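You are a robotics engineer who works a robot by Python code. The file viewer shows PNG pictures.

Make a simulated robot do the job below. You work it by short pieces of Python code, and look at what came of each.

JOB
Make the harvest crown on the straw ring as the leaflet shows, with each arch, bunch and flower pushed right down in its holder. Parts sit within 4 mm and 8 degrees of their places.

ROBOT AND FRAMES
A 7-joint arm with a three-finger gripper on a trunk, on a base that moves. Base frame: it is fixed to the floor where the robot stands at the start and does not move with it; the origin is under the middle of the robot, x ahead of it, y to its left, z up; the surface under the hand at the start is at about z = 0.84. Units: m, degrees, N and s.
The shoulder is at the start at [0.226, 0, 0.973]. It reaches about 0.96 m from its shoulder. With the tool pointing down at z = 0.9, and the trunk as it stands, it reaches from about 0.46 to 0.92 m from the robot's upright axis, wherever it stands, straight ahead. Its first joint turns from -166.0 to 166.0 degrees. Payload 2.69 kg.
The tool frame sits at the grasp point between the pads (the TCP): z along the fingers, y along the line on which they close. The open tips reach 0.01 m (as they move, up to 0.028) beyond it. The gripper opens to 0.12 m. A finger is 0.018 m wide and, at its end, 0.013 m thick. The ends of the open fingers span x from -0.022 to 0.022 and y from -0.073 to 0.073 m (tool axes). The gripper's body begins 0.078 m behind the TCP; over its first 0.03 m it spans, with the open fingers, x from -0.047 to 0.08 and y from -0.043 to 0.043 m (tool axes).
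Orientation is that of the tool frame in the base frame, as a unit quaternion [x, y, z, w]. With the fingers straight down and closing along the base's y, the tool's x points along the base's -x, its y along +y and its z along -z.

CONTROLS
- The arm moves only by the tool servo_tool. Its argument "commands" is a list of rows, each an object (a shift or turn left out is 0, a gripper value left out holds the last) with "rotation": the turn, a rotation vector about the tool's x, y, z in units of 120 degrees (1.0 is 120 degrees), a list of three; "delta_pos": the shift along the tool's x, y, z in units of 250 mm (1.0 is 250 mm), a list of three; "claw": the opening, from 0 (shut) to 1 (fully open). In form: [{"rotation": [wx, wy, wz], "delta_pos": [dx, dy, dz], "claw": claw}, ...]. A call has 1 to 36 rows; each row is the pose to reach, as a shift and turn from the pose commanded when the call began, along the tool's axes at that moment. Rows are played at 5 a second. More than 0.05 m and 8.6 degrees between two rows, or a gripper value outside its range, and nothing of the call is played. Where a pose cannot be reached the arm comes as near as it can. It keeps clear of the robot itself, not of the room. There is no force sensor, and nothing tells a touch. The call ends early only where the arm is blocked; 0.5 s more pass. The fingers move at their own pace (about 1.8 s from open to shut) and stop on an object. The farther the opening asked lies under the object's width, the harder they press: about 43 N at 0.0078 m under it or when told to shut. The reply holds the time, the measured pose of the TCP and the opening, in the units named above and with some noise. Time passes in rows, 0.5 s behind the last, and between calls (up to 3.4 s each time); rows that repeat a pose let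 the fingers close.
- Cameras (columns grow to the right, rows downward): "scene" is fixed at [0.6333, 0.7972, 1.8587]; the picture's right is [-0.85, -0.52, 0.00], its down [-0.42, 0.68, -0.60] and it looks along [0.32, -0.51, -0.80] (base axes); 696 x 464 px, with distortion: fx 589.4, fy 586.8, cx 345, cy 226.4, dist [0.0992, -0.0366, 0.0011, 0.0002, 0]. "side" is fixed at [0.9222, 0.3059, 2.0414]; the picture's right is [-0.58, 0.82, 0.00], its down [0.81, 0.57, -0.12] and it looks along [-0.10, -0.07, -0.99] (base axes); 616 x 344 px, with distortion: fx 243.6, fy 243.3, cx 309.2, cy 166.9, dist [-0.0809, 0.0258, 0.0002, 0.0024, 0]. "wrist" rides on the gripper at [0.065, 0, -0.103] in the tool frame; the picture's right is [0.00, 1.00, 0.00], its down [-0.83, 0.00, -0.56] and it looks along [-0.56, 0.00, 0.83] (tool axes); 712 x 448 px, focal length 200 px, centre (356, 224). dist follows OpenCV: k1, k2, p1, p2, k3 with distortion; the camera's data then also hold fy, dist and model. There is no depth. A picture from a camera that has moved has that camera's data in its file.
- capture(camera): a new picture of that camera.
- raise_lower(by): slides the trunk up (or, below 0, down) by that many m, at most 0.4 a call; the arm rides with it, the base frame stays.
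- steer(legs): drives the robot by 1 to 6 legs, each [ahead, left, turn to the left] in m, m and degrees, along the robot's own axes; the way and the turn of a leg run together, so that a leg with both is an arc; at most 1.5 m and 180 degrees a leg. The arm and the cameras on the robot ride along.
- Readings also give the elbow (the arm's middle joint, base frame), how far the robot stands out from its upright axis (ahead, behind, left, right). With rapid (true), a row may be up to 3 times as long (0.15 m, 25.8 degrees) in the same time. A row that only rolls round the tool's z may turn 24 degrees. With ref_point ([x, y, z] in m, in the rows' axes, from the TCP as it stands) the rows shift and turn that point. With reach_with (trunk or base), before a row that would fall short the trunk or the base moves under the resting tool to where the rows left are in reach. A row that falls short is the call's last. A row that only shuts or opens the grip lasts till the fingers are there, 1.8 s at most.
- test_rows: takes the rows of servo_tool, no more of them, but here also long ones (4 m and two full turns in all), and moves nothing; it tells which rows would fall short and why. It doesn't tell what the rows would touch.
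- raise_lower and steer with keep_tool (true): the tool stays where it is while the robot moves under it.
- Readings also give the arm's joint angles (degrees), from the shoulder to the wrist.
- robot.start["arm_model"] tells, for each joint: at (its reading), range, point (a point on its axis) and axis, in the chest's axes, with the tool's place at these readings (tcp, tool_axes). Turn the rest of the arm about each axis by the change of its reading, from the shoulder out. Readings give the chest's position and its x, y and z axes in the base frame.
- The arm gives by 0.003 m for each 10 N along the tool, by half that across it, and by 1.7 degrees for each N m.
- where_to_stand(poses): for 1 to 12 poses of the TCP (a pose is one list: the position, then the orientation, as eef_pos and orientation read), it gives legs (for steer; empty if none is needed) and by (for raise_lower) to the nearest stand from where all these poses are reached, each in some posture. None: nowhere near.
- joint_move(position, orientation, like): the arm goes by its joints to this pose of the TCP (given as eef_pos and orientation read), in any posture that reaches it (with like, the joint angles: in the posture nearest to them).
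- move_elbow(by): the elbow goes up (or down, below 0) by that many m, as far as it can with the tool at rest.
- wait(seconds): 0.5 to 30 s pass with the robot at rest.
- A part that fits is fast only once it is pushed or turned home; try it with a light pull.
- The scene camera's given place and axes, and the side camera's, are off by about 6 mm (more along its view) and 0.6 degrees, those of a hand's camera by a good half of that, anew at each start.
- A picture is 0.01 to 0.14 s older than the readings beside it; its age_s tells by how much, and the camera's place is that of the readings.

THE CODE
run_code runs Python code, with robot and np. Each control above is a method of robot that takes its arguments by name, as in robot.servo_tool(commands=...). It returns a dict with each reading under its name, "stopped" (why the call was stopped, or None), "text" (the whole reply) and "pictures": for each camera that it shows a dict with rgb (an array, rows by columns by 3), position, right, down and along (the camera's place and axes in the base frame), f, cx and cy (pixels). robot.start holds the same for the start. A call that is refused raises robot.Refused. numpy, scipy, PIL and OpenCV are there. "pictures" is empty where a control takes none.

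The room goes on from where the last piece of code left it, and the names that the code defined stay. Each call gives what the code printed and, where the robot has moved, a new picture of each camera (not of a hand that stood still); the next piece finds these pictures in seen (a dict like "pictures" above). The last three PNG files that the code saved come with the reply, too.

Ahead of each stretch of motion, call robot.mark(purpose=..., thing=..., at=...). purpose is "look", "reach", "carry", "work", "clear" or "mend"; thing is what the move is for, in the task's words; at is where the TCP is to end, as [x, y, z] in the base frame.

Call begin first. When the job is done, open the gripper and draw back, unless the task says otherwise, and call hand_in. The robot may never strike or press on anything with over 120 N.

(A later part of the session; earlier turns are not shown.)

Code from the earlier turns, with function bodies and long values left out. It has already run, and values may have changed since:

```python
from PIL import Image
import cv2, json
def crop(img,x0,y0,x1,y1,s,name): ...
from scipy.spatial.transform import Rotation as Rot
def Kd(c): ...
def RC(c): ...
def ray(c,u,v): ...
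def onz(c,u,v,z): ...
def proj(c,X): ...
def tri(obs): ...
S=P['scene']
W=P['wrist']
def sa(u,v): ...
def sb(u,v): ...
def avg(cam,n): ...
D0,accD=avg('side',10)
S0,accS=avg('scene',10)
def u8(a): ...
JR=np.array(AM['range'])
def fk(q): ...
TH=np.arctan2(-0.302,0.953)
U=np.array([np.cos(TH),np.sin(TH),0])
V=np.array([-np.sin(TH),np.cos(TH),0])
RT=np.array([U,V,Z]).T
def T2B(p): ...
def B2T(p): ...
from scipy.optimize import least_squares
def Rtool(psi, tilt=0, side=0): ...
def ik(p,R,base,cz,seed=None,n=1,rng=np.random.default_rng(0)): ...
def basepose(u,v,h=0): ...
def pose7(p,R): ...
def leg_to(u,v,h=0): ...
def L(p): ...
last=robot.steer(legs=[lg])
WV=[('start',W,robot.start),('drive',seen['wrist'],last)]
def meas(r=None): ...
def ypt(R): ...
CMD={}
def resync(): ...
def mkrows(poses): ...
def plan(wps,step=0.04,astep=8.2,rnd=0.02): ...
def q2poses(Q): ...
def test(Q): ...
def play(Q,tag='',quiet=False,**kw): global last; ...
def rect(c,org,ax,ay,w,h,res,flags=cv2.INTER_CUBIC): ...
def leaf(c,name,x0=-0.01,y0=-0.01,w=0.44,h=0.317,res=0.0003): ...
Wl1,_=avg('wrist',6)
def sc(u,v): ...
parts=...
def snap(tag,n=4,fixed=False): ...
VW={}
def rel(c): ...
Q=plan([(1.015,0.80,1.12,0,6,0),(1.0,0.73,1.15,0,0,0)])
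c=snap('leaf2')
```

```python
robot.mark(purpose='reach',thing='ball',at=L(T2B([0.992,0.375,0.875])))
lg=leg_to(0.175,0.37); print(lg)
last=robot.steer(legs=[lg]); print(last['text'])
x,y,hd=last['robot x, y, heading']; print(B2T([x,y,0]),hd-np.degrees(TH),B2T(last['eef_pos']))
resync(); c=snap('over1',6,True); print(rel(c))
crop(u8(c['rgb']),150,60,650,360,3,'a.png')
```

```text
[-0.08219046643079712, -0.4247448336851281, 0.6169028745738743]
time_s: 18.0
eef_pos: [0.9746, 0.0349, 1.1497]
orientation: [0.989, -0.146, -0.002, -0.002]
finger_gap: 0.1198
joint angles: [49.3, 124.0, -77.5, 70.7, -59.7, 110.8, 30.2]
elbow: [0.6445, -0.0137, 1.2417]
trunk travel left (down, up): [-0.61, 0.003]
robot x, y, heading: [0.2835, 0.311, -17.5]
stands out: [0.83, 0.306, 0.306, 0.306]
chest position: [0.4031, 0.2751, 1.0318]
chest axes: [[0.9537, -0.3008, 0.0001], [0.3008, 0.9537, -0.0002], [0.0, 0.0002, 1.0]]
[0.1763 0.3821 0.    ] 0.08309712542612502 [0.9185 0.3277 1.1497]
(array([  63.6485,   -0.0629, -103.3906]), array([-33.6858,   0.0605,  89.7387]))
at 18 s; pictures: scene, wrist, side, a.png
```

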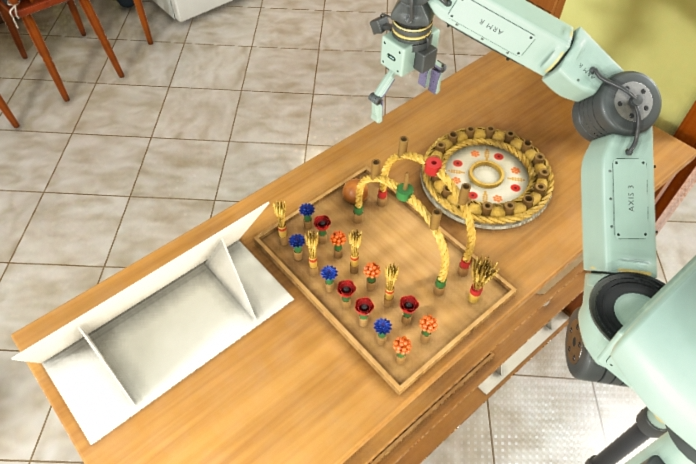

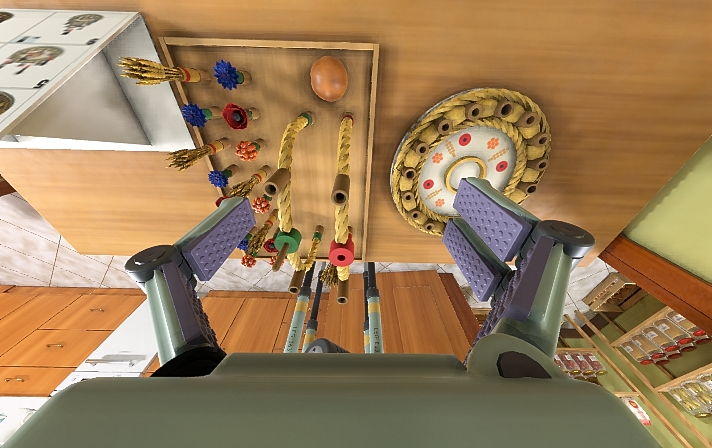

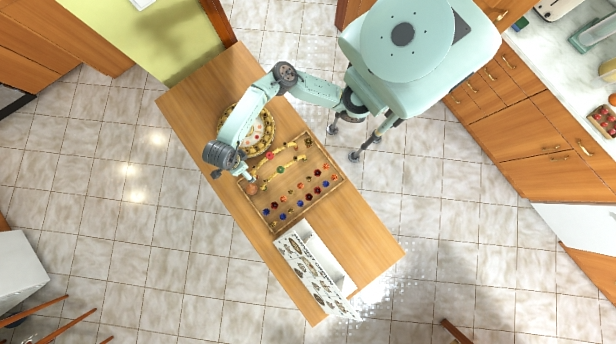

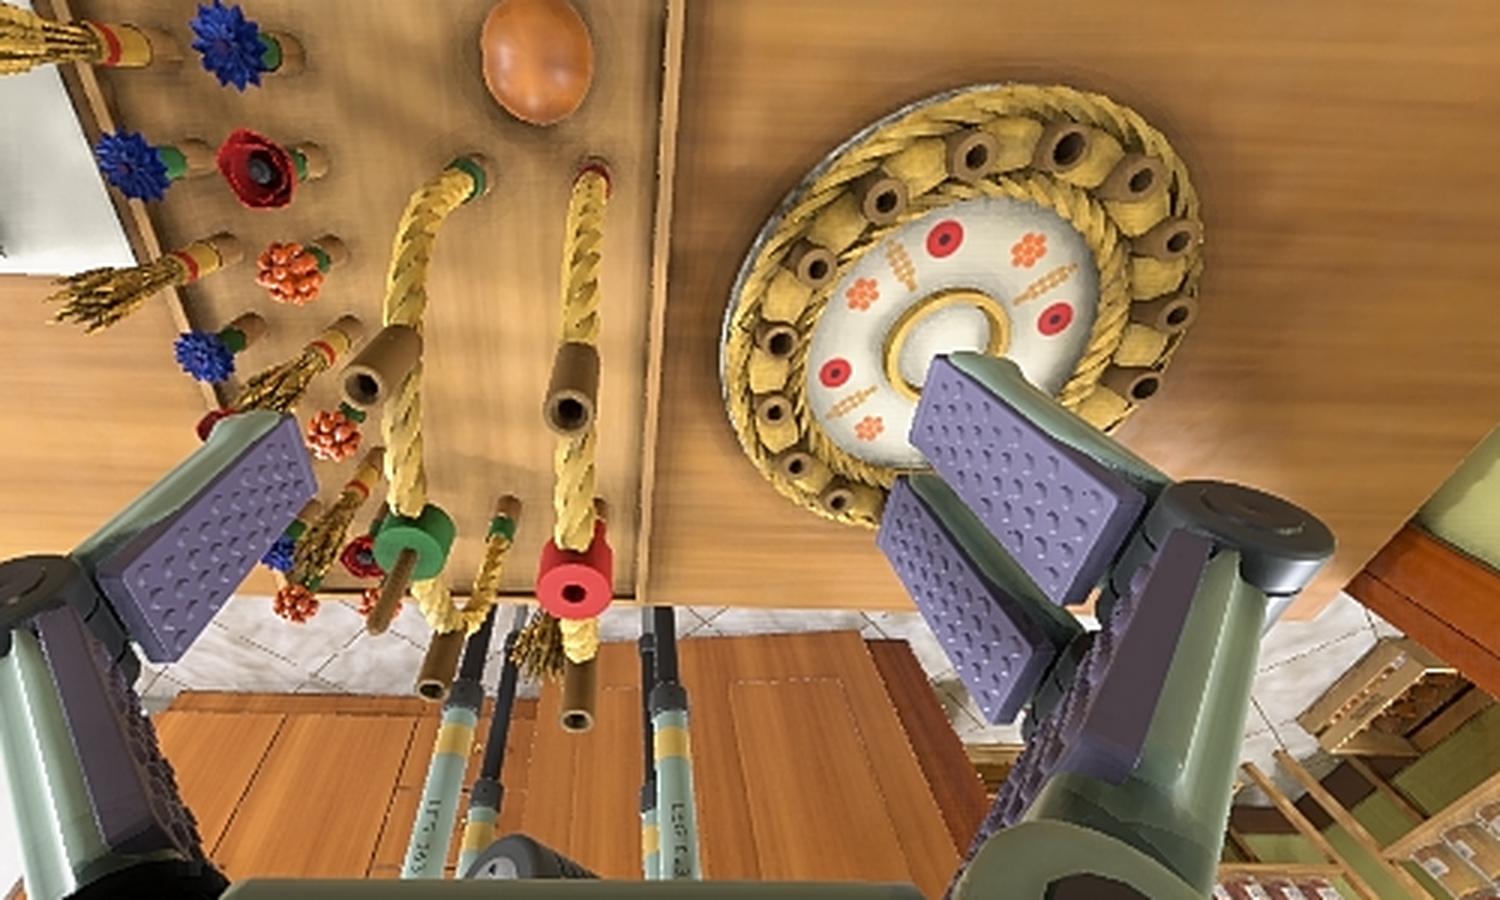

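```python
def cp(c,x0,y0,s): return lambda u,v:(c,x0+(u+.5)/s-.5,y0+(v+.5)/s-.5)
O1=VW['over1']; VW['start']=dict(W); VW['drive']=dict(WV[1][1])
f1=cp(S0,400,110,8); f2=cp(O1,150,60,3); f3=cp(W,200,150,4)
print(tri([f1(427,197),f2(1069,150)]),B2T(tri([f1(427,197),f2(1069,150)])[0]))
for nm,f,pts in [('S',f1,[(325,278),(427,197),(566,152),(725,150),(885,187),(1023,262),(1122,376),(1158,494),(1125,612),(1028,708),(880,762),(706,764)]),
  ('O',f2,[(838,501),(795,464),(774,411),(778,341),(815,269),(884,201),(975,156),(1069,150),(1139,180),(1178,240),(1176,314),(1144,386)]),
  ('W',f3,[(231,318),(330,303),(436,322),(527,370),(583,433),(598,497),(583,553),(540,597),(477,622),(402,631),(325,622),(250,592),(183,546),(139,489),(131,430)])]:
    X=np.array([B2T(onz(*f(*p),0.88)) for p in pts])
    o=least_squares(lambda a:np.hypot(X[:,0]-a[0],X[:,1]-a[1])-a[2],[.84,.1,.1]); 
    print(nm,o.x,np.degrees(np.arctan2(X[:,1]-o.x[1],X[:,0]-o.x[0])).round(1))
def top(c,cu,cv,z,half,res):
    # view from above: right = -v, up = +u
    org=T2B([cu+half,cv+half,z]); return rect(c,org,-V,-U,2*half+1e-9,2*half+1e-9,res)
Image.fromarray(u8(np.hstack([top(k,.842,.103,.88,.135,.0004) for k in (S0,O1)]))).save('a.png')
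```

```text
(array([ 0.9459, -0.1984,  0.8878]), [0.004995783278157854, 0.004995783278157509]) [0.9617 0.0966 0.8878]
S [0.8465 0.1078 0.1201] [  16.8   -5.6  -28.   -50.5  -73.2  -95.4 -119.1 -140.8 -163.2  174.3
  152.2  130.1]
O [0.8368 0.1001 0.1246] [151.5 128.4 106.4  83.6  62.   39.3  16.5  -6.6 -28.5 -51.  -73.2 -95.6]
W [0.8508 0.0975 0.1246] [-141.4 -163.7  174.1  151.3  128.7  106.4   84.1   61.4   39.2   16.5
   -5.3  -28.   -51.5  -73.7  -94.3]
at 18 s; pictures: a.png
```

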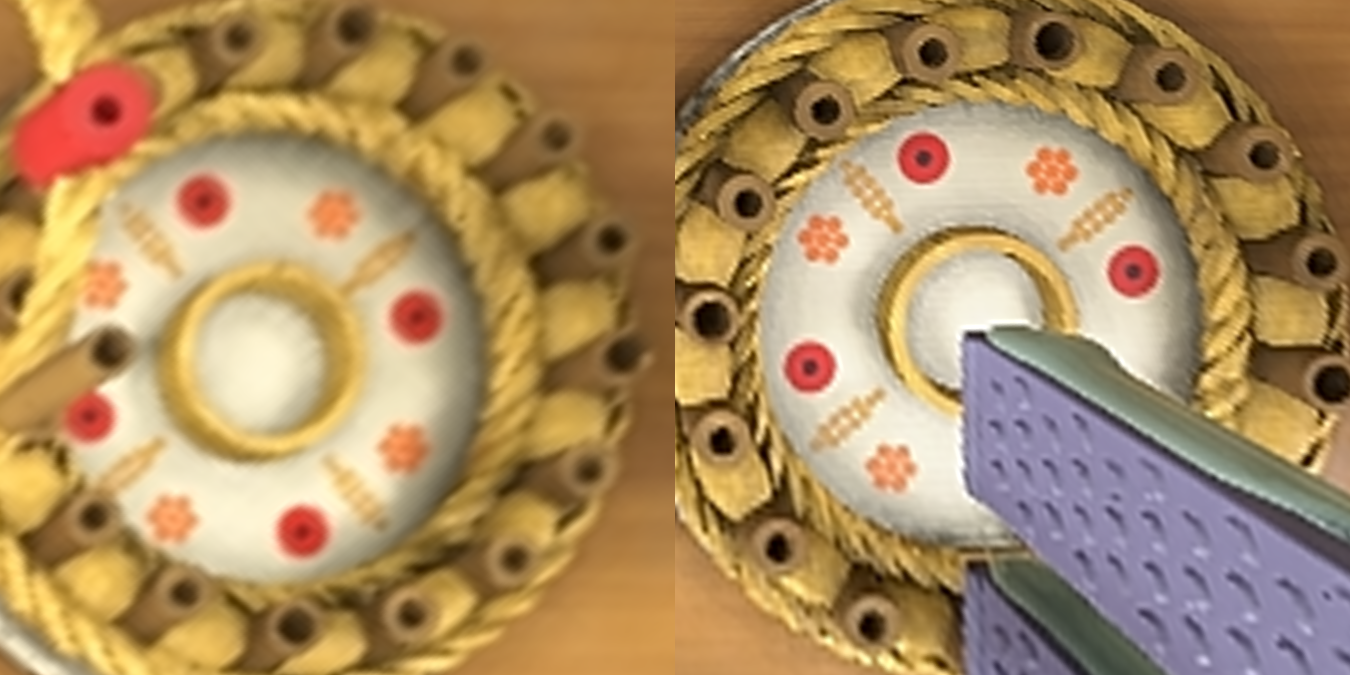

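```python
from scipy import ndimage as ndi
def gray(c):
    if '_g' not in c: c['_g']=np.asarray(c['rgb'],np.float32)@np.array([.45,.4,.15],np.float32)
    return c['_g']
def projf(c,X):
    X=np.asarray(X,float); sh=X.shape[:-1]; Y=(X.reshape(-1,3)-c['position'])@RC(c).T; K,d=Kd(c)
    x=Y[:,0]/Y[:,2];y=Y[:,1]/Y[:,2];r2=x*x+y*y;k=1+d[0]*r2+d[1]*r2*r2
    xd=x*k+2*d[2]*x*y+d[3]*(r2+2*x*x); yd=y*k+d[2]*(r2+2*y*y)+2*d[3]*x*y
    return np.stack([K[0,0]*xd+K[0,2],K[1,1]*yd+K[1,2]],-1).reshape(sh+(2,))
def PT(c,X): return projf(c,np.asarray(X,float)@RT.T)
def samp(img,uv,order=1): return ndi.map_coordinates(img,[uv[...,1],uv[...,0]],order=order,mode='nearest')
def circfit(c,X,r,img=None,search=0.003,sign=1,mask=None,it=3,free=False,nang=48):
    """centre of a horizontal circle (table frame) with an edge that is brighter outside (sign=1)"""
    img=gray(c) if img is None else img; X=np.array(X,float)
    a=np.arange(nang)*2*np.pi/nang; D_=np.stack([np.cos(a),np.sin(a),0*a],-1)
    g=np.arange(-search,search+1e-9,0.0004); G=np.stack(np.meshgrid(g,g,[0.],indexing='ij'),-1).reshape(-1,3)
    dr=0.0011
    sc_=(samp(img,PT(c,X+G[:,None]+D_*(r+dr)))-samp(img,PT(c,X+G[:,None]+D_*(r-dr))))*sign
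    sc_=np.sign(sc_)*np.sqrt(abs(sc_))
    X=X+G[sc_.mean(1).argmax()]; rr=r
    for _ in range(it):
        t=np.linspace(-.0024,.0024,49); uv=PT(c,X+D_[:,None]*(rr+t)[None,:,None]); pr=samp(img,uv,3)*sign
        gr=ndi.gaussian_filter1d(pr,3,axis=1,order=1)*np.exp(-.5*(t/.0025)**2); k=gr[:,4:-4].argmax(1)+4; w=gr[np.arange(nang),k]
        e=rr+t[k]; ok=w>0.15*np.percentile(w,75)
        if mask is not None: ok&=samp(mask.astype(float),uv[np.arange(nang),k])<.01
        if ok.sum()<12: return None
        A=np.c_[D_[:,:2],np.ones(nang)][ok]; b=e[ok]; ww=np.ones(ok.sum())
        for j in range(8):
            s=np.linalg.lstsq(np.r_[A*ww[:,None],[[0,0,0 if free else 2.]]],np.r_[b*ww,0 if free else 2*r],rcond=None)[0]; res=b-A@s; ww=1/np.sqrt(1+(res/.0003)**2)
        X[:2]+=s[:2]; rr=s[2]
    return dict(X=X,r=rr,rms=float(np.median(abs(res))),n=int(ok.sum()),w=float(np.median(w)),uv=PT(c,X))
def ringpt(g,k,rad=None,z=None):
    a=np.radians(g[4]+22.5*k); rad=g[3] if rad is None else rad
    return np.array([g[0]+rad*np.cos(a),g[1]+rad*np.sin(a),g[2] if z is None else z])
OBS={}  # (view,feature)->uv
VW['S']=S0; VW['D']=D0
init={'S':([.8465,.1078,.88,.1201,-5.8],[1,0,-1,-2,-3,-4,-5,-6,-7,8,7,6]),'over1':([.8368,.1001,.88,.1246,-6],[7,6,5,4,3,2,1,0,-1,-2,-3]),'start':([.8508,.0975,.88,.1246,-6],[-6,-7,8,7,6,5,4,3,2,1,0,-1,-2,-3])}
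for vn,(g,ks) in init.items():
    s=''
    for k in ks:
        o=circfit(VW[vn],ringpt(g,k),.007 if k%4==0 else .0055,free=True)
        OBS[(vn,'h%d'%(k%16))]=o['uv']; s+=' %d:r%.1f/%.2f'%(k%16,o['r']*1000,o['rms']*1000)
    print(vn,s)
def redimg(c):
    im=np.asarray(c['rgb'],np.float32); return im[...,1]
for vn in init:
    c=VW[vn]; s=''
    for k in (1,5,9,13):
        if vn=='over1' and k==9: continue
        if vn=='S' and k==5: continue
        X0=ringpt([.8425,.101,.851,.066,-6],k)
        o=circfit(c,X0,.010,img=redimg(c),search=.012,free=True); OBS[(vn,'r%d'%k)]=o['uv']; s+=' %d:%s r%.1f/%.2f'%(k,o['X'][:2],o['r']*1000,o['rms']*1000)
    print(vn,s)
def show(vn,x0,y0,x1,y1,s,name,pts=None):
    im=np.array(Image.fromarray(u8(VW[vn]['rgb'])).crop((x0,y0,x1,y1)).resize((int((x1-x0)*s),int((y1-y0)*s)),Image.BICUBIC))
    if pts is None: pts=[uv for (v,f),uv in OBS.items() if v==vn]
    for p in pts:
        q=((np.array(p)-[x0,y0]+.5)*s-.5)
        if np.all(abs(q)<1e4): cv2.circle(im,(int(q[0]*16),int(q[1]*16)),24,(0,255,255),-1,cv2.LINE_AA,4)
    if name: Image.fromarray(im).save(name)
    return im
show('over1',380,80,560,245,6,'a.png'); show('start',220,195,375,320,6,'b.png')
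```

```text
S  1:r5.2/0.16 0:r7.2/0.15 15:r5.6/0.11 14:r5.6/0.10 13:r5.3/0.10 12:r7.1/0.20 11:r5.3/0.13 10:r5.3/0.11 9:r5.5/0.10 8:r7.1/0.11 7:r5.4/0.15 6:r5.4/0.09
over1  7:r5.5/0.10 6:r5.3/0.20 5:r5.3/0.19 4:r7.7/0.13 3:r5.6/0.10 2:r5.7/0.11 1:r5.7/0.11 0:r7.8/0.13 15:r5.9/0.15 14:r5.9/0.11 13:r5.9/0.10
start  10:r5.9/0.19 9:r5.8/0.19 8:r7.8/0.16 7:r5.5/0.29 6:r5.7/0.12 5:r5.6/0.19 4:r7.5/0.24 3:r5.8/0.30 2:r6.1/0.30 1:r4.7/0.20 0:r7.7/0.29 15:r3.6/0.18 14:r5.4/0.29 13:r5.9/0.17
S  1:[0.9121 0.1329] r10.4/0.07 9:[0.7763 0.0922] r10.4/0.06 13:[0.8643 0.0456] r10.4/0.05
over1  1:[0.9082 0.1238] r11.0/0.08 5:[0.8181 0.1727] r10.9/0.11 13:[0.8595 0.0334] r11.0/0.10
start  1:[0.9158 0.1188] r10.6/0.13 5:[0.8252 0.1677] r10.7/0.13 9:[0.7761 0.0774] r10.8/0.10 13:[0.8665 0.0285] r10.8/0.07
at 18 s; pictures: a.png, b.png
```

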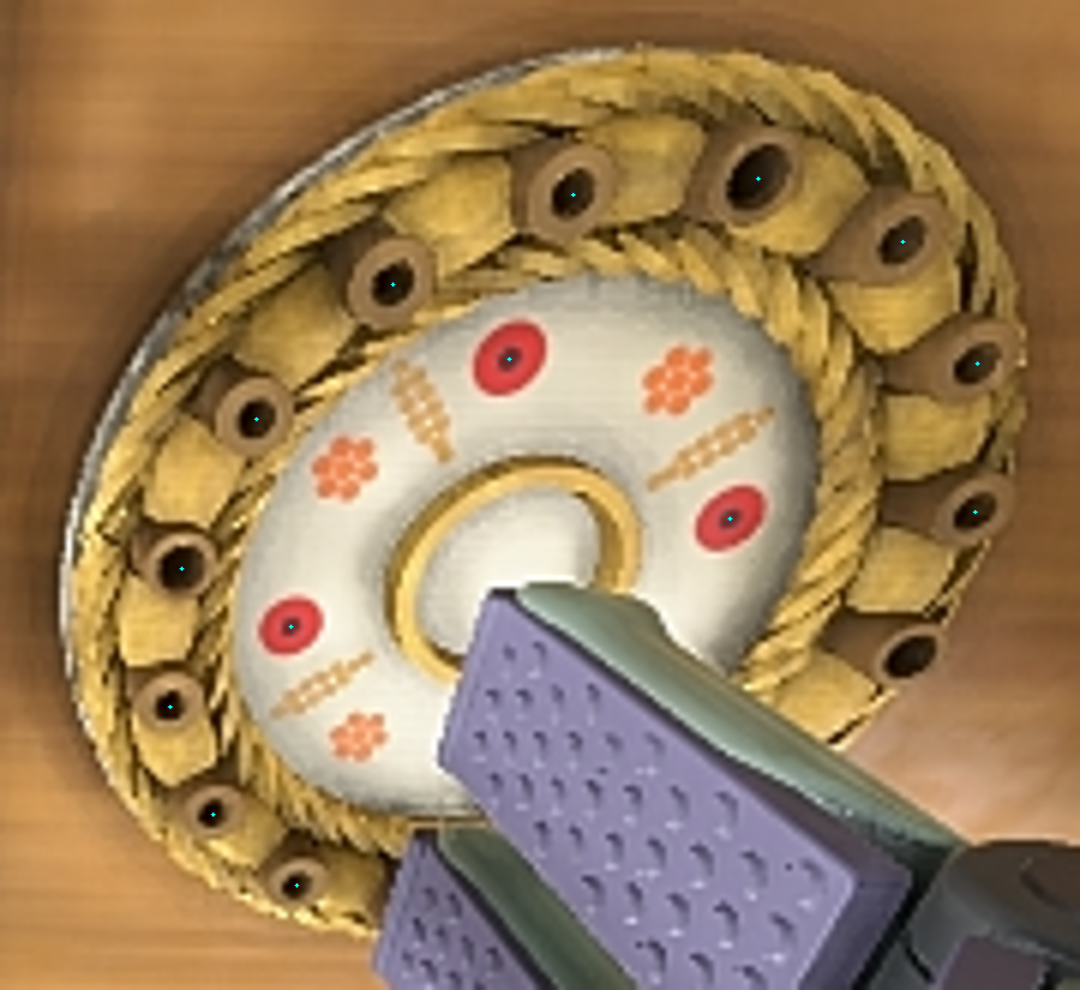

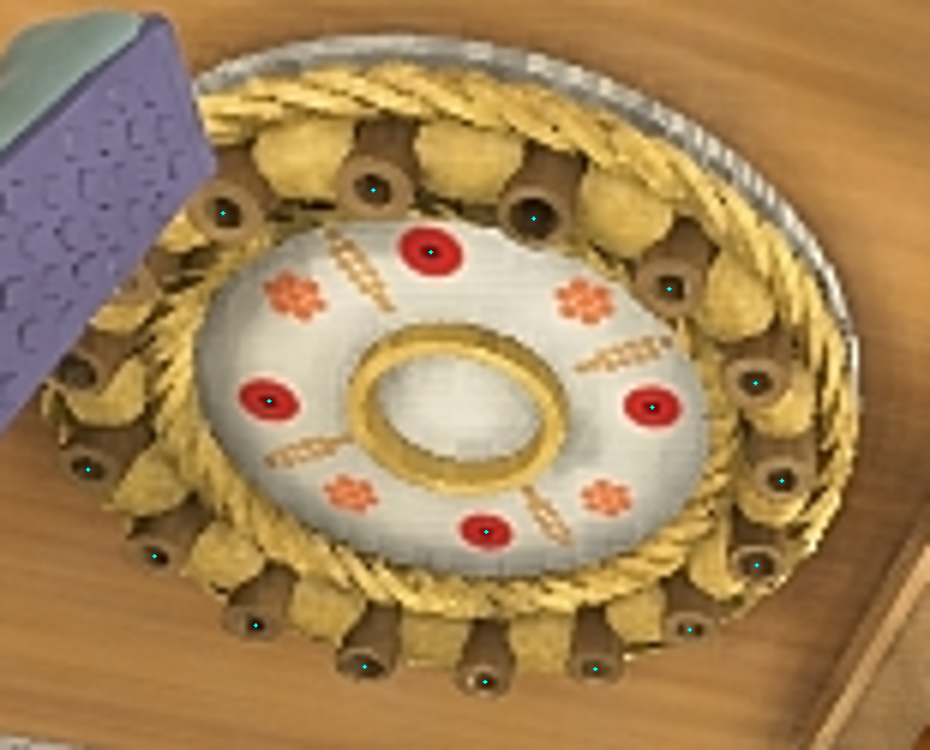

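```python
def sphfit(c,X,r,img,search=0.006,sign=1,mask=None):
    X=np.array(X,float); o=B2T(c['position']); nang=60; a=np.arange(nang)*2*np.pi/nang
    for it in range(3):
        d=X-o; dist=np.linalg.norm(d); d/=dist; e1=np.cross(d,[1,0,0]); e1/=np.linalg.norm(e1); e2=np.cross(d,e1)
        D_=np.cos(a)[:,None]*e1+np.sin(a)[:,None]*e2; rr=r/np.sqrt(1-(r/dist)**2)
        s_=search if it==0 else .003; t=np.linspace(-s_,s_,61)
        uv=PT(c,X+D_[:,None]*(rr+t)[None,:,None]); gr=ndi.gaussian_filter1d(samp(img,uv,3)*sign,2,axis=1,order=1); k=gr[:,3:-3].argmax(1)+3
        A=np.c_[np.cos(a),np.sin(a),np.ones(nang)]; b=t[k]; w0=np.ones(nang) if mask is None else (samp(mask.astype(float),uv[np.arange(nang),k])<.01)*1.; ww=w0
        for j in range(15):
            s=np.linalg.lstsq(A*ww[:,None],b*ww,rcond=None)[0]; res=b-A@s; ww=w0/np.sqrt(1+(res/.0004)**2)
        X=X+s[0]*e1+s[1]*e2; r=r+s[2]
    return dict(X=X,r=r,rms=np.median(abs(res)),uv=PT(c,X))
def chroma(c):
    im=np.asarray(c['rgb'],np.float32); return 255*im[...,1]/(im[...,0]+1)
VW['leaf2']=VW['leaf2']
FREE={}
for vn,uv in dict(over1=(329,79),S=sa(460,325)[1:],D=sb(258,545)[1:],leaf2=(558,140),drive=(173,213)).items():
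    c=VW[vn]; o=sphfit(c,B2T(onz(c,*uv,.87)),.026,chroma(c)); print(vn,o); OBS[(vn,'ball')]=o['uv']
FREE['ball']=[.992,.375,.87]
# tubes and red hub
for f,X0,r_,d in [('rt0',[.887,.342,1.075],.0055,dict(over1=f2(569,409)[1:],S=sa(655,116)[1:])),('rhub',[.816,.342,1.076],.0045,dict(over1=f2(574,593)[1:],S=sa(776,210)[1:])),
   ('rt1',[.745,.342,1.075],.0055,dict(over1=f2(576,719)[1:],S=sa(904,303)[1:])),('gt0',[.887,.41,1.06],.0055,dict(over1=f2(365,384)[1:],S=sa(543,209)[1:])),('gt1',[.745,.41,1.06],.0055,dict(over1=f2(432,688)[1:],S=sa(787,408)[1:]))]:
    X0=B2T(tri([(VW[k],*v) for k,v in d.items()])[0]); FREE[f]=X0
    for vn,uv in d.items():
        c=VW[vn]; o=circfit(c,B2T(onz(c,*uv,X0[2])),r_,free=True); OBS[(vn,f)]=o['uv']; print(f,vn,o['X'],round(o['r']*1000,1),round(o['rms']*1000,2))
for k in (1,5,9,13):
    c=VW['D']; im=redimg(c); o=circfit(c,ringpt([.8425,.101,.851,.072,-6],k),.010,img=im,search=.012); OBS[('D','r%d'%k)]=o['uv']
del OBS[('start','h15')],OBS[('start','h1')]
PAR=dict(he=np.zeros(6),S=np.zeros(6),D=np.zeros(6),g=np.array([.842,.103,.89,.12,-6,.072,.851]))
PV={}
def corr(c,x):
    R=RC(c).T; u_,_,vt=np.linalg.svd(R); R=u_@vt
    R2=R@Rot.from_rotvec(np.radians(x[3:])).as_matrix(); d={k:v for k,v in c.items()}
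    d['position']=np.array(c['position'])+R@(x[:3]/1000); d['right'],d['down'],d['along']=R2.T; return d
def CC(vn,par=None,pv=None):
    par=par or PAR; pv=PV if pv is None else pv
    if vn in('S','D'): return corr(VW[vn],par[vn])
    return corr(VW[vn],par['he']+pv.get(vn,np.zeros(6)))
def featpos(f,par,free):
    g=par['g']
    if f in free: return np.array(free[f])
    if f[0]=='h': return ringpt(g,int(f[1:]))
    if f[0]=='r': return ringpt(g,int(f[1:]),g[5],g[6])
def ba(sv=(0.3,0.05),verbose=True):
    views=sorted({v for v,f in OBS}); wv=[v for v in views if v not in('S','D')]; fr=sorted(f for f in FREE if any(k[1]==f for k in OBS))
    x0=np.r_[PAR['he'],PAR['S'],PAR['D'],PAR['g']*[1e3,1e3,1e3,1e3,1,1e3,1e3],np.concatenate([PV.get(v,np.zeros(6)) for v in wv]),np.concatenate([np.array(FREE[f])*1e3 for f in fr])]
    byv={v:[f for (vv,f) in OBS if vv==v] for v in views}; uvs={v:np.array([OBS[(v,f)] for f in byv[v]]) for v in views}
    def un(x):
        par=dict(he=x[:6],S=x[6:12],D=x[12:18],g=x[18:25]/[1e3,1e3,1e3,1e3,1,1e3,1e3]); pv={v:x[25+6*i:31+6*i] for i,v in enumerate(wv)}; o=25+6*len(wv)
        return par,pv,{f:x[o+3*i:o+3+3*i]/1e3 for i,f in enumerate(fr)}
    def res(x,sep=False):
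        par,pv,free=un(x); out={}
        for v in views: out[v]=(PT(CC(v,par,pv),np.array([featpos(f,par,free) for f in byv[v]]))-uvs[v])
        if sep: return out
        e=np.concatenate([o.ravel()/0.2 for o in out.values()]); e=np.sign(e)*np.sqrt(8*(np.sqrt(1+e*e/4)-1))
        return np.r_[e,par['he']/[3,3,3,.35,.35,.35],par['S']/[6,6,10,.6,.6,.6],par['D']/[6,6,10,.6,.6,.6],np.concatenate([pv[v]/np.repeat(sv,3) for v in wv])]
    o=least_squares(res,x0); par,pv,free=un(o.x); PAR.update(par); PV.update(pv); FREE.update(free)
    sd=np.sqrt(np.diag(np.linalg.pinv(o.jac.T@o.jac)))
    if verbose:
        print('cost',o.cost,len(o.fun)); print('he',par['he'].round(2),sd[:6].round(2)); print('S',par['S'].round(2),'D',par['D'].round(2)); print('g',par['g'],sd[18:25].round(2))
        for v,e in res(o.x,True).items(): print(v,len(e),'rms',np.sqrt((e**2).mean()).round(2),'worst',byv[v][np.abs(e).max(1).argmax()],np.abs(e).max().round(2),pv.get(v,np.zeros(0)).round(2))
    return o
ba(); print(FREE)
```

```text
over1 {'X': array([0.9944, 0.3736, 0.8702]), 'r': np.float64(0.02866702663814466), 'rms': np.float64(0.0004987983708487226), 'uv': array([327.513 ,  79.5338])}
S {'X': array([0.9912, 0.3823, 0.8693]), 'r': np.float64(0.028839449958821373), 'rms': np.float64(0.0013134708305738158), 'uv': array([354.3353, 191.3896])}
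D {'X': array([0.9877, 0.3693, 0.8705]), 'r': np.float64(0.02508913273866529), 'rms': np.float64(0.0006681342540313602), 'uv': array([250.8199, 188.1103])}
leaf2 {'X': array([0.9946, 0.373 , 0.8682]), 'r': np.float64(0.027607884175369482), 'rms': np.float64(0.0004533186887511329), 'uv': array([555.854 , 140.1139])}
drive {'X': array([0.9867, 0.3677, 0.8689]), 'r': np.float64(0.026953006533497113), 'rms': np.float64(0.0007785493330785929), 'uv': array([174.2971, 213.0564])}
rt0 over1 [0.8942 0.3434 1.0761] 5.9 0.2
rt0 S [0.8976 0.3456 1.0761] 5.5 0.1
rhub over1 [0.8158 0.3437 1.077 ] 4.8 0.1
rhub S [0.818  0.3476 1.077 ] 4.5 0.09
rt1 over1 [0.7373 0.3444 1.0798] 5.7 0.11
rt1 S [0.741  0.3486 1.0798] 6.3 0.28
gt0 over1 [0.8951 0.416  1.061 ] 5.8 0.18
gt0 S [0.8977 0.4146 1.061 ] 5.3 0.1
gt1 over1 [0.7369 0.4158 1.0636] 5.8 0.11
gt1 S [0.7407 0.4171 1.0636] 5.0 0.14
cost 16.654016203586732 170
he [ 4.11  1.41  3.06 -0.05 -0.02 -0.12] [0.65 1.63 2.29 0.08 0.07 0.07]
S [-4.28 -0.88 -4.35  0.17  0.56 -0.06] D [  1.88   1.72 -15.85   0.06  -0.02  -0.01]
g [ 0.8391  0.104   0.8921  0.1201 -5.7981  0.071   0.8575] [0.53 0.45 2.83 0.2  0.09 0.18 2.85]
D 5 rms 0.12 worst ball 0.23 []
S 21 rms 0.09 worst h7 0.35 []
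drive 1 rms 0.05 worst ball 0.07 [-0.02  0.07 -0.02 -0.01 -0.01 -0.01]
leaf2 1 rms 0.07 worst ball 0.09 [-0.    0.11  0.05 -0.02 -0.01  0.02]
over1 20 rms 0.09 worst h2 0.21 [ 0.03 -0.16  0.05  0.02 -0.    0.  ]
start 16 rms 0.08 worst h0 0.18 [ 0.04 -0.01 -0.05  0.02  0.02 -0.01]
{'ball': array([0.9916, 0.3701, 0.867 ]), 'rt0': array([0.8948, 0.3389, 1.0811]), 'rhub': array([0.8168, 0.3392, 1.0792]), 'rt1': array([0.7396, 0.3399, 1.0816]), 'gt0': array([0.8951, 0.4088, 1.0659]), 'gt1': array([0.739 , 0.4097, 1.0659])}
at 18 s; pictures: none, as the robot has not moved
```

```python
crop(u8(O1['rgb']),175,185,270,290,11,'a.png'); crop(u8(O1['rgb']),430,168,545,310,9,'b.png')
CAMNOM=np.array([[0,1,0],[-.8307,0,-.5567],[-.5567,0,.8307]])
rr=[]
for t,c,r_ in WV: 
    p,R=meas(r_); rr.append(np.r_[R.T@(c['position']-p)*1000,Rot.from_matrix(R.T@RC(c).T).as_euler('xyz',degrees=True)])
for t in ('leaf1','leaf2','over1'):
    c=VW[t]; p,R=meas(c['rd']); rr.append(np.r_[R.T@(c['position']-p)*1000,Rot.from_matrix(R.T@RC(c).T).as_euler('xyz',degrees=True)])
print(np.array(rr))
```

```text
[[  64.4097   -0.3    -104.7714  -34.0049    0.0164   89.7476]
 [  64.3097   -1.7155 -103.8278  -33.7124    0.046    89.7429]
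 [  63.4907   -1.1338 -102.6299  -33.5968    0.0519   89.7037]
 [  65.5019   -0.8609 -102.6569  -33.6837    0.0872   89.6746]
 [  63.6485   -0.0629 -103.3906  -33.6858    0.0605   89.7387]]
at 18 s; pictures: a.png, b.png
```

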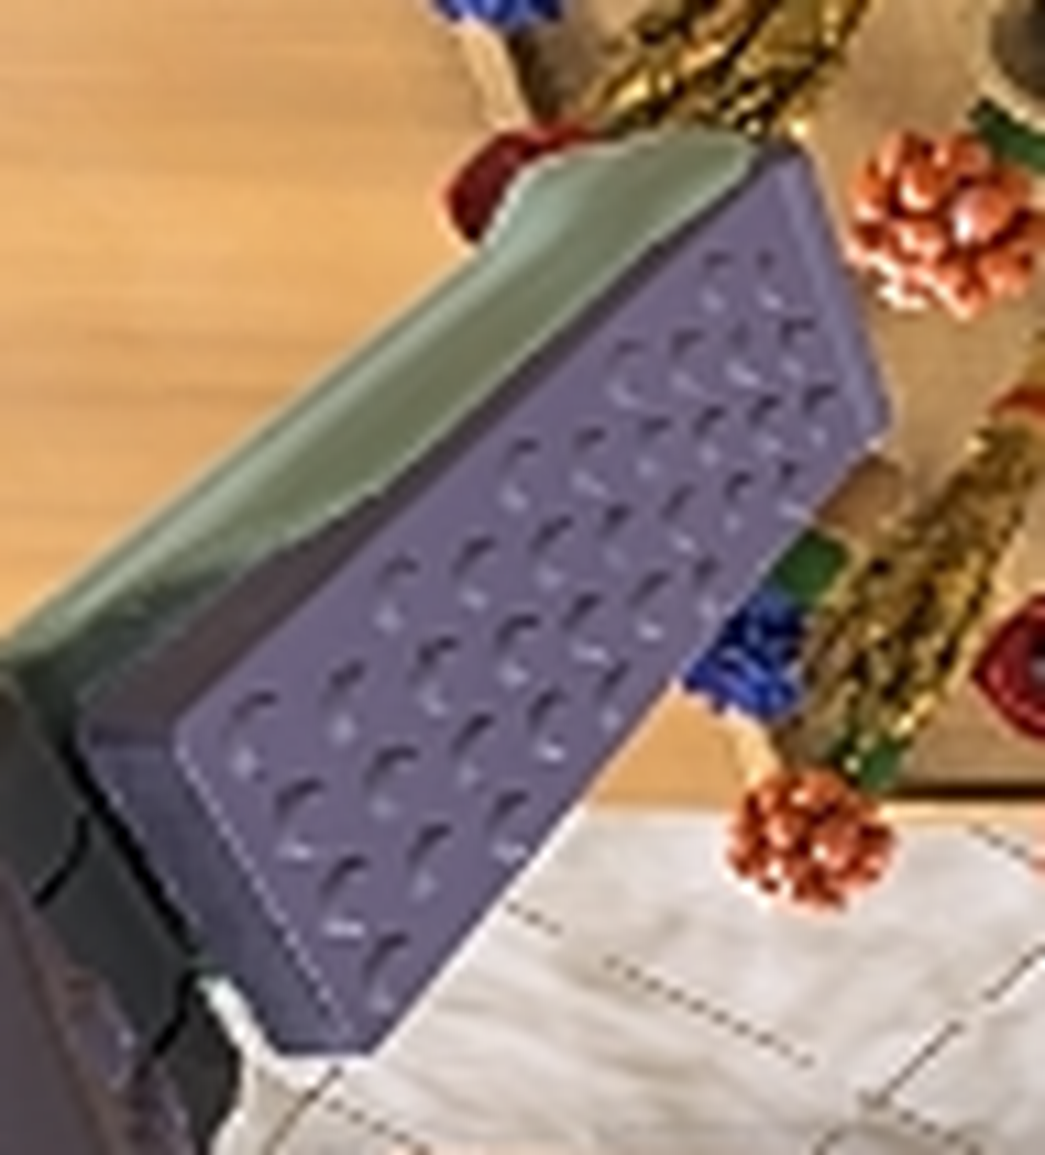

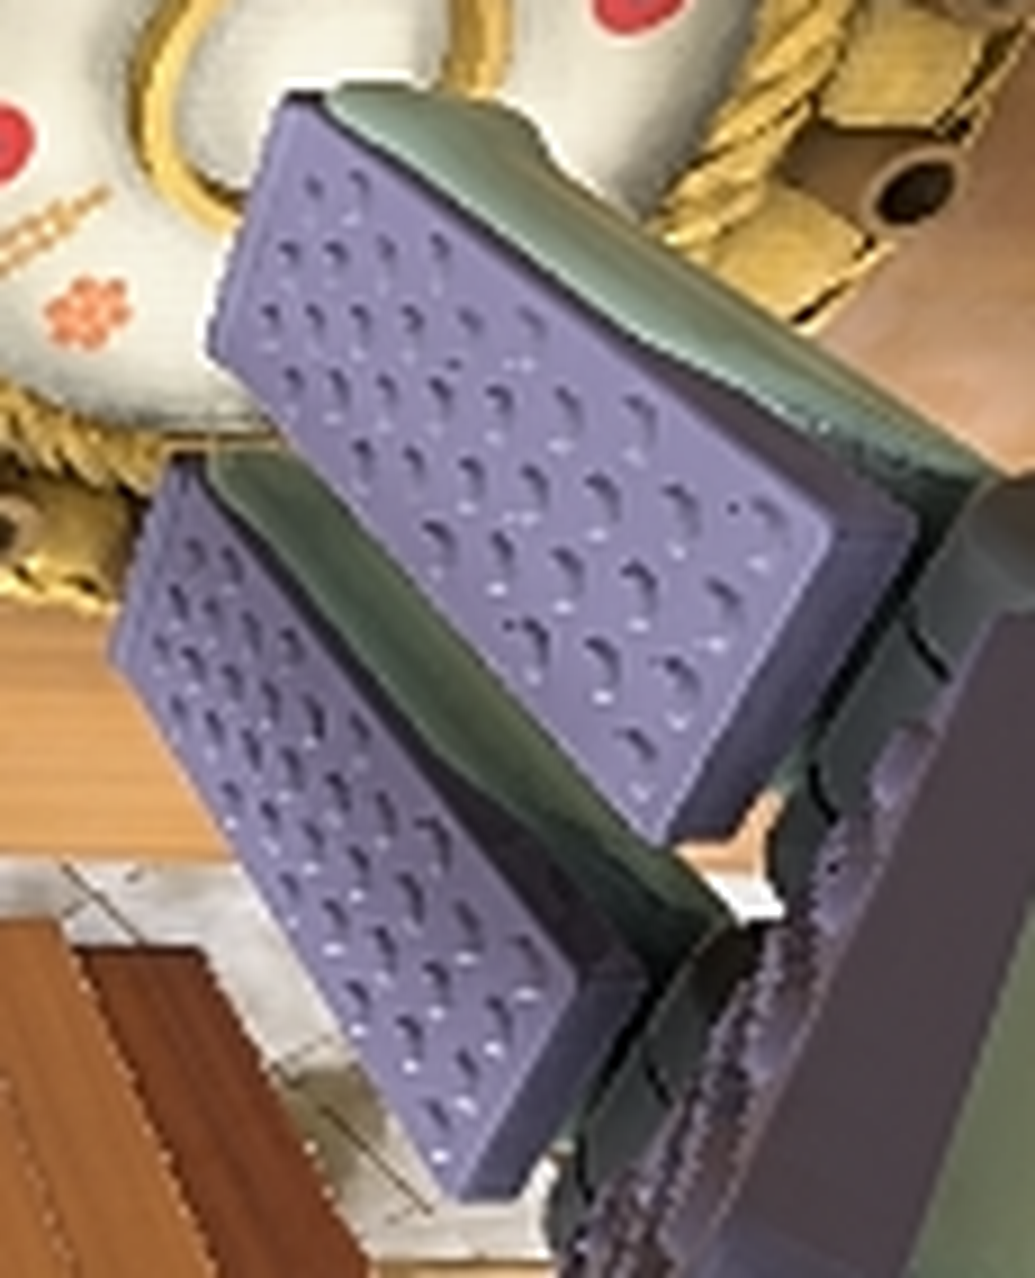

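```python
m=np.mean(rr,0); GIV_t=m[:3]/1000; GIV_R=Rot.from_euler('xyz',m[3:],degrees=True).as_matrix()
def toolcam(he=None):
    he=PAR['he'] if he is None else he
    c=dict(position=GIV_t.copy(),right=GIV_R[:,0],down=GIV_R[:,1],along=GIV_R[:,2],f=W['f'],cx=W['cx'],cy=W['cy']); return corr(c,he)
fa=cp(None,175,185,11); fb=cp(None,430,168,9)
pads=np.array([fa(*p)[1:] for p in [(800,152),(891,425),(175,738),(368,1052)]]+[fb(*p)[1:] for p in [(283,104),(209,352),(833,528),(660,848),(170,468),(108,660),(577,980),(457,1200)]])
def padpts(w,c_,zt,zh,g=.1198):
    o=[]
    for y,x in ((-g/2,0),(g/2,c_),(g/2,-c_)):
        o+=[[x+w/2,y,zt],[x-w/2,y,zt],[x+w/2,y,zh],[x-w/2,y,zh]]
    return np.array(o)
def f(x):
    he=np.r_[x[:3],PAR['he'][3:]]; return (projf(toolcam(he),padpts(x[3]/1e3,x[4]/1e3,.0097,x[5]/1e3))-pads).ravel()
o=least_squares(f,[4,1,3,18,13,-25]); print(o.x,o.fun.round(1)); print(toolcam(np.r_[o.x[:3],PAR['he'][3:]])['position'],toolcam()['position'])
```

```text
[  3.2125  -1.9235  10.672   16.6227  12.6876 -36.4432] [-0.8 -0.3 -1.1 -0.8  0.6  0.9  0.7  1.7  1.5 -1.   1.1 -1.3 -0.7  0.6
 -1.2 -0.1  1.5 -1.5  1.6 -1.3 -0.7  0.5 -1.2  0.6]
[ 0.06    0.0024 -0.0935] [ 0.0614  0.0033 -0.1017]
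at 18 s; pictures: none, as the robot has not moved
```

```python
def handmask(c):
    im=np.asarray(c['rgb'],np.float32); m=np.zeros(im.shape[:2],np.uint8)
    cv2.fillPoly(m,[np.array(p) for p in ([(0,448),(0,420),(50,372),(150,372),(120,255),(170,238),(222,190),(252,190),(262,225),(205,285),(228,348),(465,348),(480,305),(438,243),(455,172),(490,172),(545,215),(600,228),(565,372),(620,380),(670,448)],)],1)
    return m>0
def patchmatch(ca,cb,X,ax,ay,half=0.012,res=0.0005,search=0.006,ma=None,mb=None):
    X=T2B(X); ax=T2B(ax); ay=T2B(ay); n=half+search
    def g(c,h,img): 
        d=dict(c); d['rgb']=img; return rect(d,X-h*ax-h*ay,ax,ay,2*h+1e-9,2*h+1e-9,res)
    if ma is not None and (g(ca,half,1-ma.astype(np.float32)).min()<.9 or g(cb,n,1-mb.astype(np.float32)).min()<.9): return None
    A=cv2.GaussianBlur(g(ca,half,gray(ca)),(0,0),1.2); B=cv2.GaussianBlur(g(cb,n,gray(cb)),(0,0),1.2)
    M=cv2.matchTemplate(B,A,cv2.TM_CCOEFF_NORMED); j,i=np.unravel_index(M.argmax(),M.shape)
    if min(i,j)<1 or max(i,j)>M.shape[0]-2: return None
    gx=(M[j,i+1]-M[j,i-1])/2; gy=(M[j+1,i]-M[j-1,i])/2; Hh=np.array([[M[j,i+1]+M[j,i-1]-2*M[j,i],(M[j+1,i+1]+M[j-1,i-1]-M[j+1,i-1]-M[j-1,i+1])/4],[0,M[j+1,i]+M[j-1,i]-2*M[j,i]]]); Hh[1,0]=Hh[0,1]
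    ev=np.linalg.eigvalsh(-Hh)
    if ev[0]<0.004: return None
    d=-np.linalg.solve(Hh,[gx,gy]); k=(M.shape[0]-1)/2
    Xb=X+ax*(i+d[0]-k)*res+ay*(j+d[1]-k)*res
    return projf(ca,X),projf(cb,Xb),M[j,i]
HM=handmask(O1); ca,cb=CC('leaf1'),CC('leaf2'); dn=np.array([0.489,0,-0.872]); n=0
for x in np.arange(.03,.41,.035):
    for y in np.arange(.02,.29,.035):
        X=np.array([0.913,0.636,1.107])+x*np.array([0,1,0])+y*dn
        o=patchmatch(ca,cb,X,[0,1,0],dn,ma=HM,mb=HM)
        if o and o[2]>.93:
            f='L%d'%n; n+=1; OBS[('leaf1',f)]=o[0]; OBS[('leaf2',f)]=o[1]; FREE[f]=X
print(n); o=ba(sv=(0.15,0.03)); print(FREE['ball'])
```

```text
35
cost 19.335577907998317 316
he [ 4.32  2.26  1.67 -0.05 -0.04 -0.11] [0.48 0.89 0.96 0.07 0.05 0.05]
S [-4.2  -1.73 -5.6   0.18  0.57 -0.06] D [  1.96   1.74 -17.09   0.07  -0.03   0.  ]
g [ 0.839   0.1039  0.8938  0.1201 -5.8128  0.071   0.8593] [0.36 0.29 1.29 0.16 0.07 0.16 1.32]
D 5 rms 0.12 worst ball 0.24 []
S 21 rms 0.1 worst h7 0.36 []
drive 1 rms 0.08 worst ball 0.11 [-0.01  0.03 -0.   -0.01 -0.   -0.01]
leaf1 35 rms 0.03 worst L32 0.09 [ 0.03 -0.03  0.01  0.    0.01 -0.  ]
leaf2 36 rms 0.04 worst ball 0.14 [-0.03  0.07  0.   -0.01 -0.01  0.01]
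over1 20 rms 0.09 worst h2 0.2 [ 0.01 -0.05  0.01  0.01  0.    0.  ]
start 16 rms 0.09 worst h0 0.19 [ 0.01 -0.01 -0.01  0.01  0.01 -0.  ]
[0.9916 0.37   0.8684]
at 18 s; pictures: none, as the robot has not moved
```

```python
RR=[np.array(x) for x in rr]
def campose(c):
    R=RC(c).T; u_,_,vt=np.linalg.svd(R); R=(u_@vt)@GIV_R.T; return c['position']-R@GIV_t,R
def snap(tag,n=4,fixed=False):
    c,_=avg('wrist',n); c['cmd']=(CMD['p'].copy(),CMD['R'].copy()); c['rd']={k:v for k,v in last.items() if k!='pictures'}; c['tag']=tag
    VW[tag]=c
    if fixed:
        c['S'],_=avg('scene',n); c['D'],_=avg('side',n)
    p,R=meas(); RR.append(np.r_[R.T@(c['position']-p)*1000,Rot.from_matrix(R.T@RC(c).T).as_euler('xyz',degrees=True)])
    p,R=campose(c); c['tcp']=B2T(p); c['dev']=B2T(p-CMD['p'])*1000; c['adev']=B2T(Rot.from_matrix(R@CMD['R'].T).as_rotvec(degrees=True))
    print('snap',tag,'tcp',c['tcp'],'dev',c['dev'].round(2),c['adev'].round(2))
    return c
CMD['p'],CMD['R']=campose(O1); CMD['psi']=0
BALL=FREE['ball'].copy()
robot.mark(purpose='reach',thing='ball',at=L(T2B([0.995,0.370,0.884])))
Q=plan([(0.985,0.355,1.125,0,2,0,0.9),(1.012,0.37,1.03,0,9,0,0.75),(1.012,0.37,0.98,0,10,0,0.68,0.03)])
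for q in Q[[1,3,-1]]:
    o=ik(T2B(q[:3]),Rtool(*q[3:6]),last['robot x, y, heading'],1.033,seed=last['joint angles'])[0]; print(o[0].round(2),o[1].round(0),o[2].round(3))
play(Q,'ball_pre'); c=snap('ball_pre',6,True)
```

```text
0.0 [ 34. 119. -82.  55. -68. 114.  27.] [0.678 0.236 1.214]
0.0 [ 29. 116. -91.  50. -66. 111.  25.] [0.7   0.256 1.191]
0.0 [ 28. 111. -97.  53. -65. 106.  25.] [0.715 0.253 1.157]
ball_pre t 19.8 n 7 uvz [1.0104 0.3692 0.9774] err [-1.6 -0.8 -2.6] ang [ 0.3  9.8 -0.1] gap 0.082 q [29.4, 108.6, -93.0, 54.2, -68.7, 107.3, 26.5] el [0.71 0.25 1.14] cz 1.0319
snap ball_pre tcp [1.0096 0.3675 0.9769] dev [-2.43 -2.51 -3.14] [ 0.02 -0.16  0.29]
at 20 s; pictures: scene, wrist, side
```

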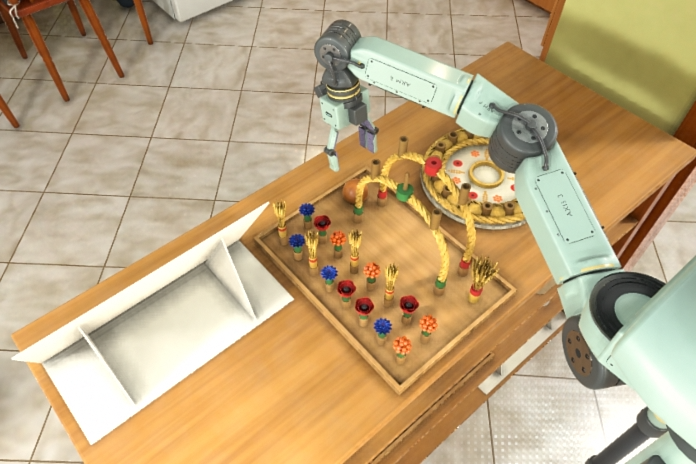

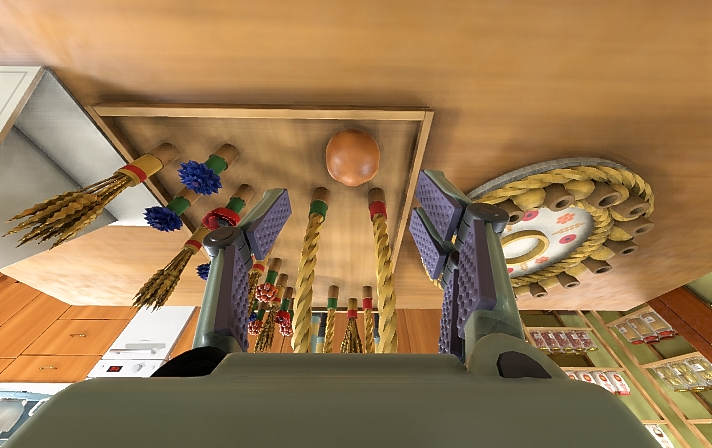

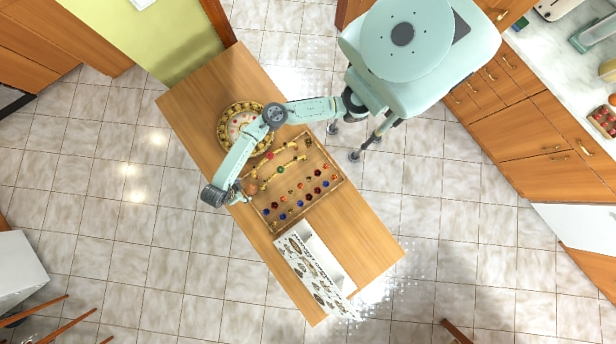

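```python
c=CC('ball_pre'); o=sphfit(c,BALL,.0275,chroma(c),search=.004); print(o); OBS[('ball_pre','ball')]=o['uv']
def addring(vn,ks,prints=(),mask=None,maxrms=.0003):
    c=CC(vn); s=''
    for k in ks:
        r0=.0075 if k%4==0 else .0056
        o=circfit(c,ringpt(PAR['g'],k),r0,free=True,search=.002,mask=mask)
        if o is None: continue
        d=(o['X']-ringpt(PAR['g'],k))[:2]*1000; ok=abs(o['r']-r0)<.0007 and o['rms']<maxrms and o['n']>30
        if ok: OBS[(vn,'h%d'%(k%16))]=o['uv']
        s+=' %d%s(%.1f,%.1f r%.1f)'%(k,'' if ok else 'X',d[0],d[1],o['r']*1000)
    for k in prints:
        X0=ringpt(PAR['g'],k,*PAR['g'][5:7]); o=circfit(c,X0,.0105,img=redimg(c),search=.003,free=True,mask=mask)
        if o is None: continue
        d=(o['X']-X0)[:2]*1000; ok=abs(o['r']-.0106)<.0006 and o['rms']<maxrms and o['n']>30
        if ok: OBS[(vn,'r%d'%k)]=o['uv']
        s+=' p%d%s(%.1f,%.1f)'%(k,'' if ok else 'X',d[0],d[1])
    print(vn,s)
addring('ball_pre',[2,1,0,15,14,13,12,11],[1,13]); ba(sv=(.15,.03)); print(FREE['ball'])
# arm clearance model
def archpts(cu,cv,zfoot,ztop,yaw=0):
    d=np.array([np.cos(np.radians(yaw)),np.sin(np.radians(yaw)),0]); c0=np.array([cu,cv,0]); o=[]
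    for a in np.linspace(0,np.pi,31): o.append(np.r_[c0+d*.12*np.cos(a)+[0,0,ztop-.13+.115*np.sin(a)],.009])
    for s in(-1,1):
        for z in np.linspace(zfoot,ztop-.13,6): o.append(np.r_[c0+d*.12*s+[0,0,z],.009])
        for z in np.linspace(ztop-.04,ztop-.005,4): o.append(np.r_[c0+d*.078*s+[0,0,z],.01])
    o.append(np.r_[c0+[0,0,ztop-.012],.018]); return np.array(o)
OBST=dict(red=archpts(.817,.339,.85,1.083),green=np.r_[archpts(.817,.409,.85,1.068),[[.817,.409,1.085,.005],[.817,.409,1.10,.005]]])
def basenow(): return last['robot x, y, heading'],last['chest position'][2]
def follow(Q,q=None):
    base,cz=basenow(); q=np.array(last['joint angles'] if q is None else q,float); Rb=Rot.from_euler('z',base[2],degrees=True).as_matrix(); c=np.array([base[0],base[1],cz])+Rb@[.1246,0,0]; out=[]
    for p,R,_ in q2poses(Q):
        pl=Rb.T@(p-c); Rl=Rb.T@R
        for it in range(25):
            a,b,_p=fk(q); e=np.r_[pl-a,Rot.from_matrix(Rl@b.T).as_rotvec()*.3]
            if np.linalg.norm(e)<1e-4: break
            J=np.zeros((6,7))
            for i in range(7):
                q2=q.copy(); q2[i]+=.01; a2,b2,_=fk(q2); J[:,i]=np.r_[a2-a,Rot.from_matrix(b2@b.T).as_rotvec()*.3]/.01
            act=np.ones(7,bool)
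            for _ in range(3):
                dq=np.zeros(7); Ja=J[:,act]; dq[act]=Ja.T@np.linalg.solve(Ja@Ja.T+1e-9*np.eye(6),e); dq*=min(1,5/abs(dq).max())
                bad=((q+dq>JR[:,1])&(q>=JR[:,1]-1e-6))|((q+dq<JR[:,0])&(q<=JR[:,0]+1e-6))
                if not bad.any(): break
                act&=~bad
            q=np.clip(q+dq,JR[:,0],JR[:,1])
        pts=B2T(c+fk(q)[2]@Rb.T); out.append((q.copy(),pts,np.linalg.norm(e)))
    return out
def segd(P,a,b):
    t=np.clip((P-a)@(b-a)/((b-a)@(b-a)),0,1); return np.linalg.norm(P-a-t[:,None]*(b-a),axis=1)
def armclear(Q,q=None):
    P=np.concatenate(list(OBST.values())); F=follow(Q,q); cl=[]
    for q,p,e in F: cl.append(min((segd(P[:,:3],a,b)-P[:,3]-r_).min() for a,b,r_ in [(p[1],p[3],.05),(p[3],p[3]+1e-4,.07),(p[3],p[4],.05),(p[4],p[5],.042),(p[5],p[6],.05)]))
    i=int(np.argmin(cl)); print('arm clearance %.3f at row %d; max ik err %.4f; end q'%(cl[i],i,max(f[2] for f in F)),F[-1][0].round(0),'elbow',F[-1][1][3].round(2)); return F
Q=plan([(0.997,0.37,0.886,0,10,0,0.68,0.03)]); F=armclear(Q)
for sd in ([10,120,-140,54,-30,110,10],[0,122,-147,54,-20,110,0]):
    F=follow(np.array([[1.012,.37,.98,0,10,0,1]]),sd); print(F[0][0].round(0),F[0][1][3]); armclear(Q,F[0][0])
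```

```text
{'X': array([0.9923, 0.3685, 0.868 ]), 'r': np.float64(0.028614369321891417), 'rms': np.float64(0.0004980957660194329), 'uv': array([351.4982, 158.5287])}
ball_pre  2(1.7,-0.4 r5.6) 1(1.7,0.0 r5.8) 0(1.9,0.3 r7.8) 15(2.1,0.5 r5.7) 14(2.4,0.5 r5.8) 13(2.4,0.4 r5.7) 12(2.2,-0.2 r7.8) 11(2.5,-0.1 r5.7) p1X(1.6,-0.6) p13(2.4,0.4)
cost 32.29665417151488 342
he [ 3.49  2.09  2.33  0.02  0.01 -0.12] [0.4  0.79 0.84 0.05 0.04 0.04]
S [-4.33 -0.56 -5.44  0.19  0.56 -0.11] D [  1.82   1.7  -16.05   0.07  -0.04  -0.04]
g [ 0.8396  0.1034  0.8923  0.1203 -5.7357  0.0711  0.8576] [0.29 0.26 1.08 0.13 0.06 0.15 1.1 ]
D 5 rms 0.11 worst ball 0.22 []
S 21 rms 0.1 worst h7 0.32 []
ball_pre 10 rms 0.1 worst ball 0.27 [-0.17  0.11  0.05 -0.02 -0.05  0.04]
drive 1 rms 0.14 worst ball 0.19 [ 0.01  0.05  0.01 -0.01  0.01 -0.01]
leaf1 35 rms 0.03 worst L8 0.08 [ 0.07 -0.08 -0.03  0.01  0.01  0.  ]
leaf2 36 rms 0.04 worst ball 0.12 [-0.06  0.12  0.01 -0.02 -0.01  0.  ]
over1 20 rms 0.12 worst ball 0.44 [ 0.16 -0.17  0.01  0.04  0.04 -0.02]
start 16 rms 0.09 worst h10 0.2 [-0.   -0.02 -0.04  0.01  0.   -0.01]
[0.9919 0.3697 0.8671]
arm clearance 0.009 at row 3; max ik err 0.0000; end q [ 34. 103. -95.  66. -71.  99.  31.] elbow [0.71 0.21 1.11]
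[  22.  124. -129.   53.  -37.   95.   16.] [0.6998 0.2914 1.2143]
arm clearance 0.032 at row 3; max ik err 0.0000; end q [  26.  121. -131.   66.  -39.   82.   20.] elbow [0.7  0.27 1.2 ]
[  22.  124. -130.   53.  -37.   95.   16.] [0.6998 0.2916 1.2144]
arm clearance 0.032 at row 3; max ik err 0.0000; end q [  26.  121. -131.   66.  -39.   82.   20.] elbow [0.7  0.27 1.2 ]
at 20 s; pictures: none, as the robot has not moved
```

```python
last=robot.move_elbow(by=0.08); print(last['text'])
c=snap('ball_pre2',2)
def camsync(c): CMD['p'],CMD['R']=campose(c)
camsync(c); BALL=FREE['ball'].copy()
G=BALL-0.017*B2T(Rtool(0,10)[:,2]); print(G)
Q=plan([(*G,0,10,0,0.68,0.025)]); F=armclear(Q)
```

```text
time_s: 21.1
eef_pos: [1.0751, 0.0471, 0.9777]
orientation: [0.985, -0.15, -0.085, -0.012]
finger_gap: 0.082
joint angles: [23.3, 123.5, -127.1, 54.0, -39.0, 94.7, 16.9]
elbow: [0.7508, 0.0629, 1.2132]
trunk travel left (down, up): [-0.61, 0.003]
robot x, y, heading: [0.2833, 0.3107, -17.5]
stands out: [0.941, 0.306, 0.306, 0.306]
chest position: [0.4009, 0.2728, 1.033]
chest axes: [[0.9537, -0.3009, 0.0002], [0.3009, 0.9537, -0.0001], [-0.0001, 0.0002, 1.0]]
snap ball_pre2 tcp [1.0099 0.3679 0.9772] dev [-2.14 -2.1  -2.81] [ 0.08 -0.13  0.28]
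[0.9949 0.3697 0.8838]
arm clearance 0.029 at row 3; max ik err 0.0000; end q [  27.  121. -129.   67.  -41.   82.   21.] elbow [0.7  0.26 1.2 ]
at 21 s; pictures: scene, wrist, side
```

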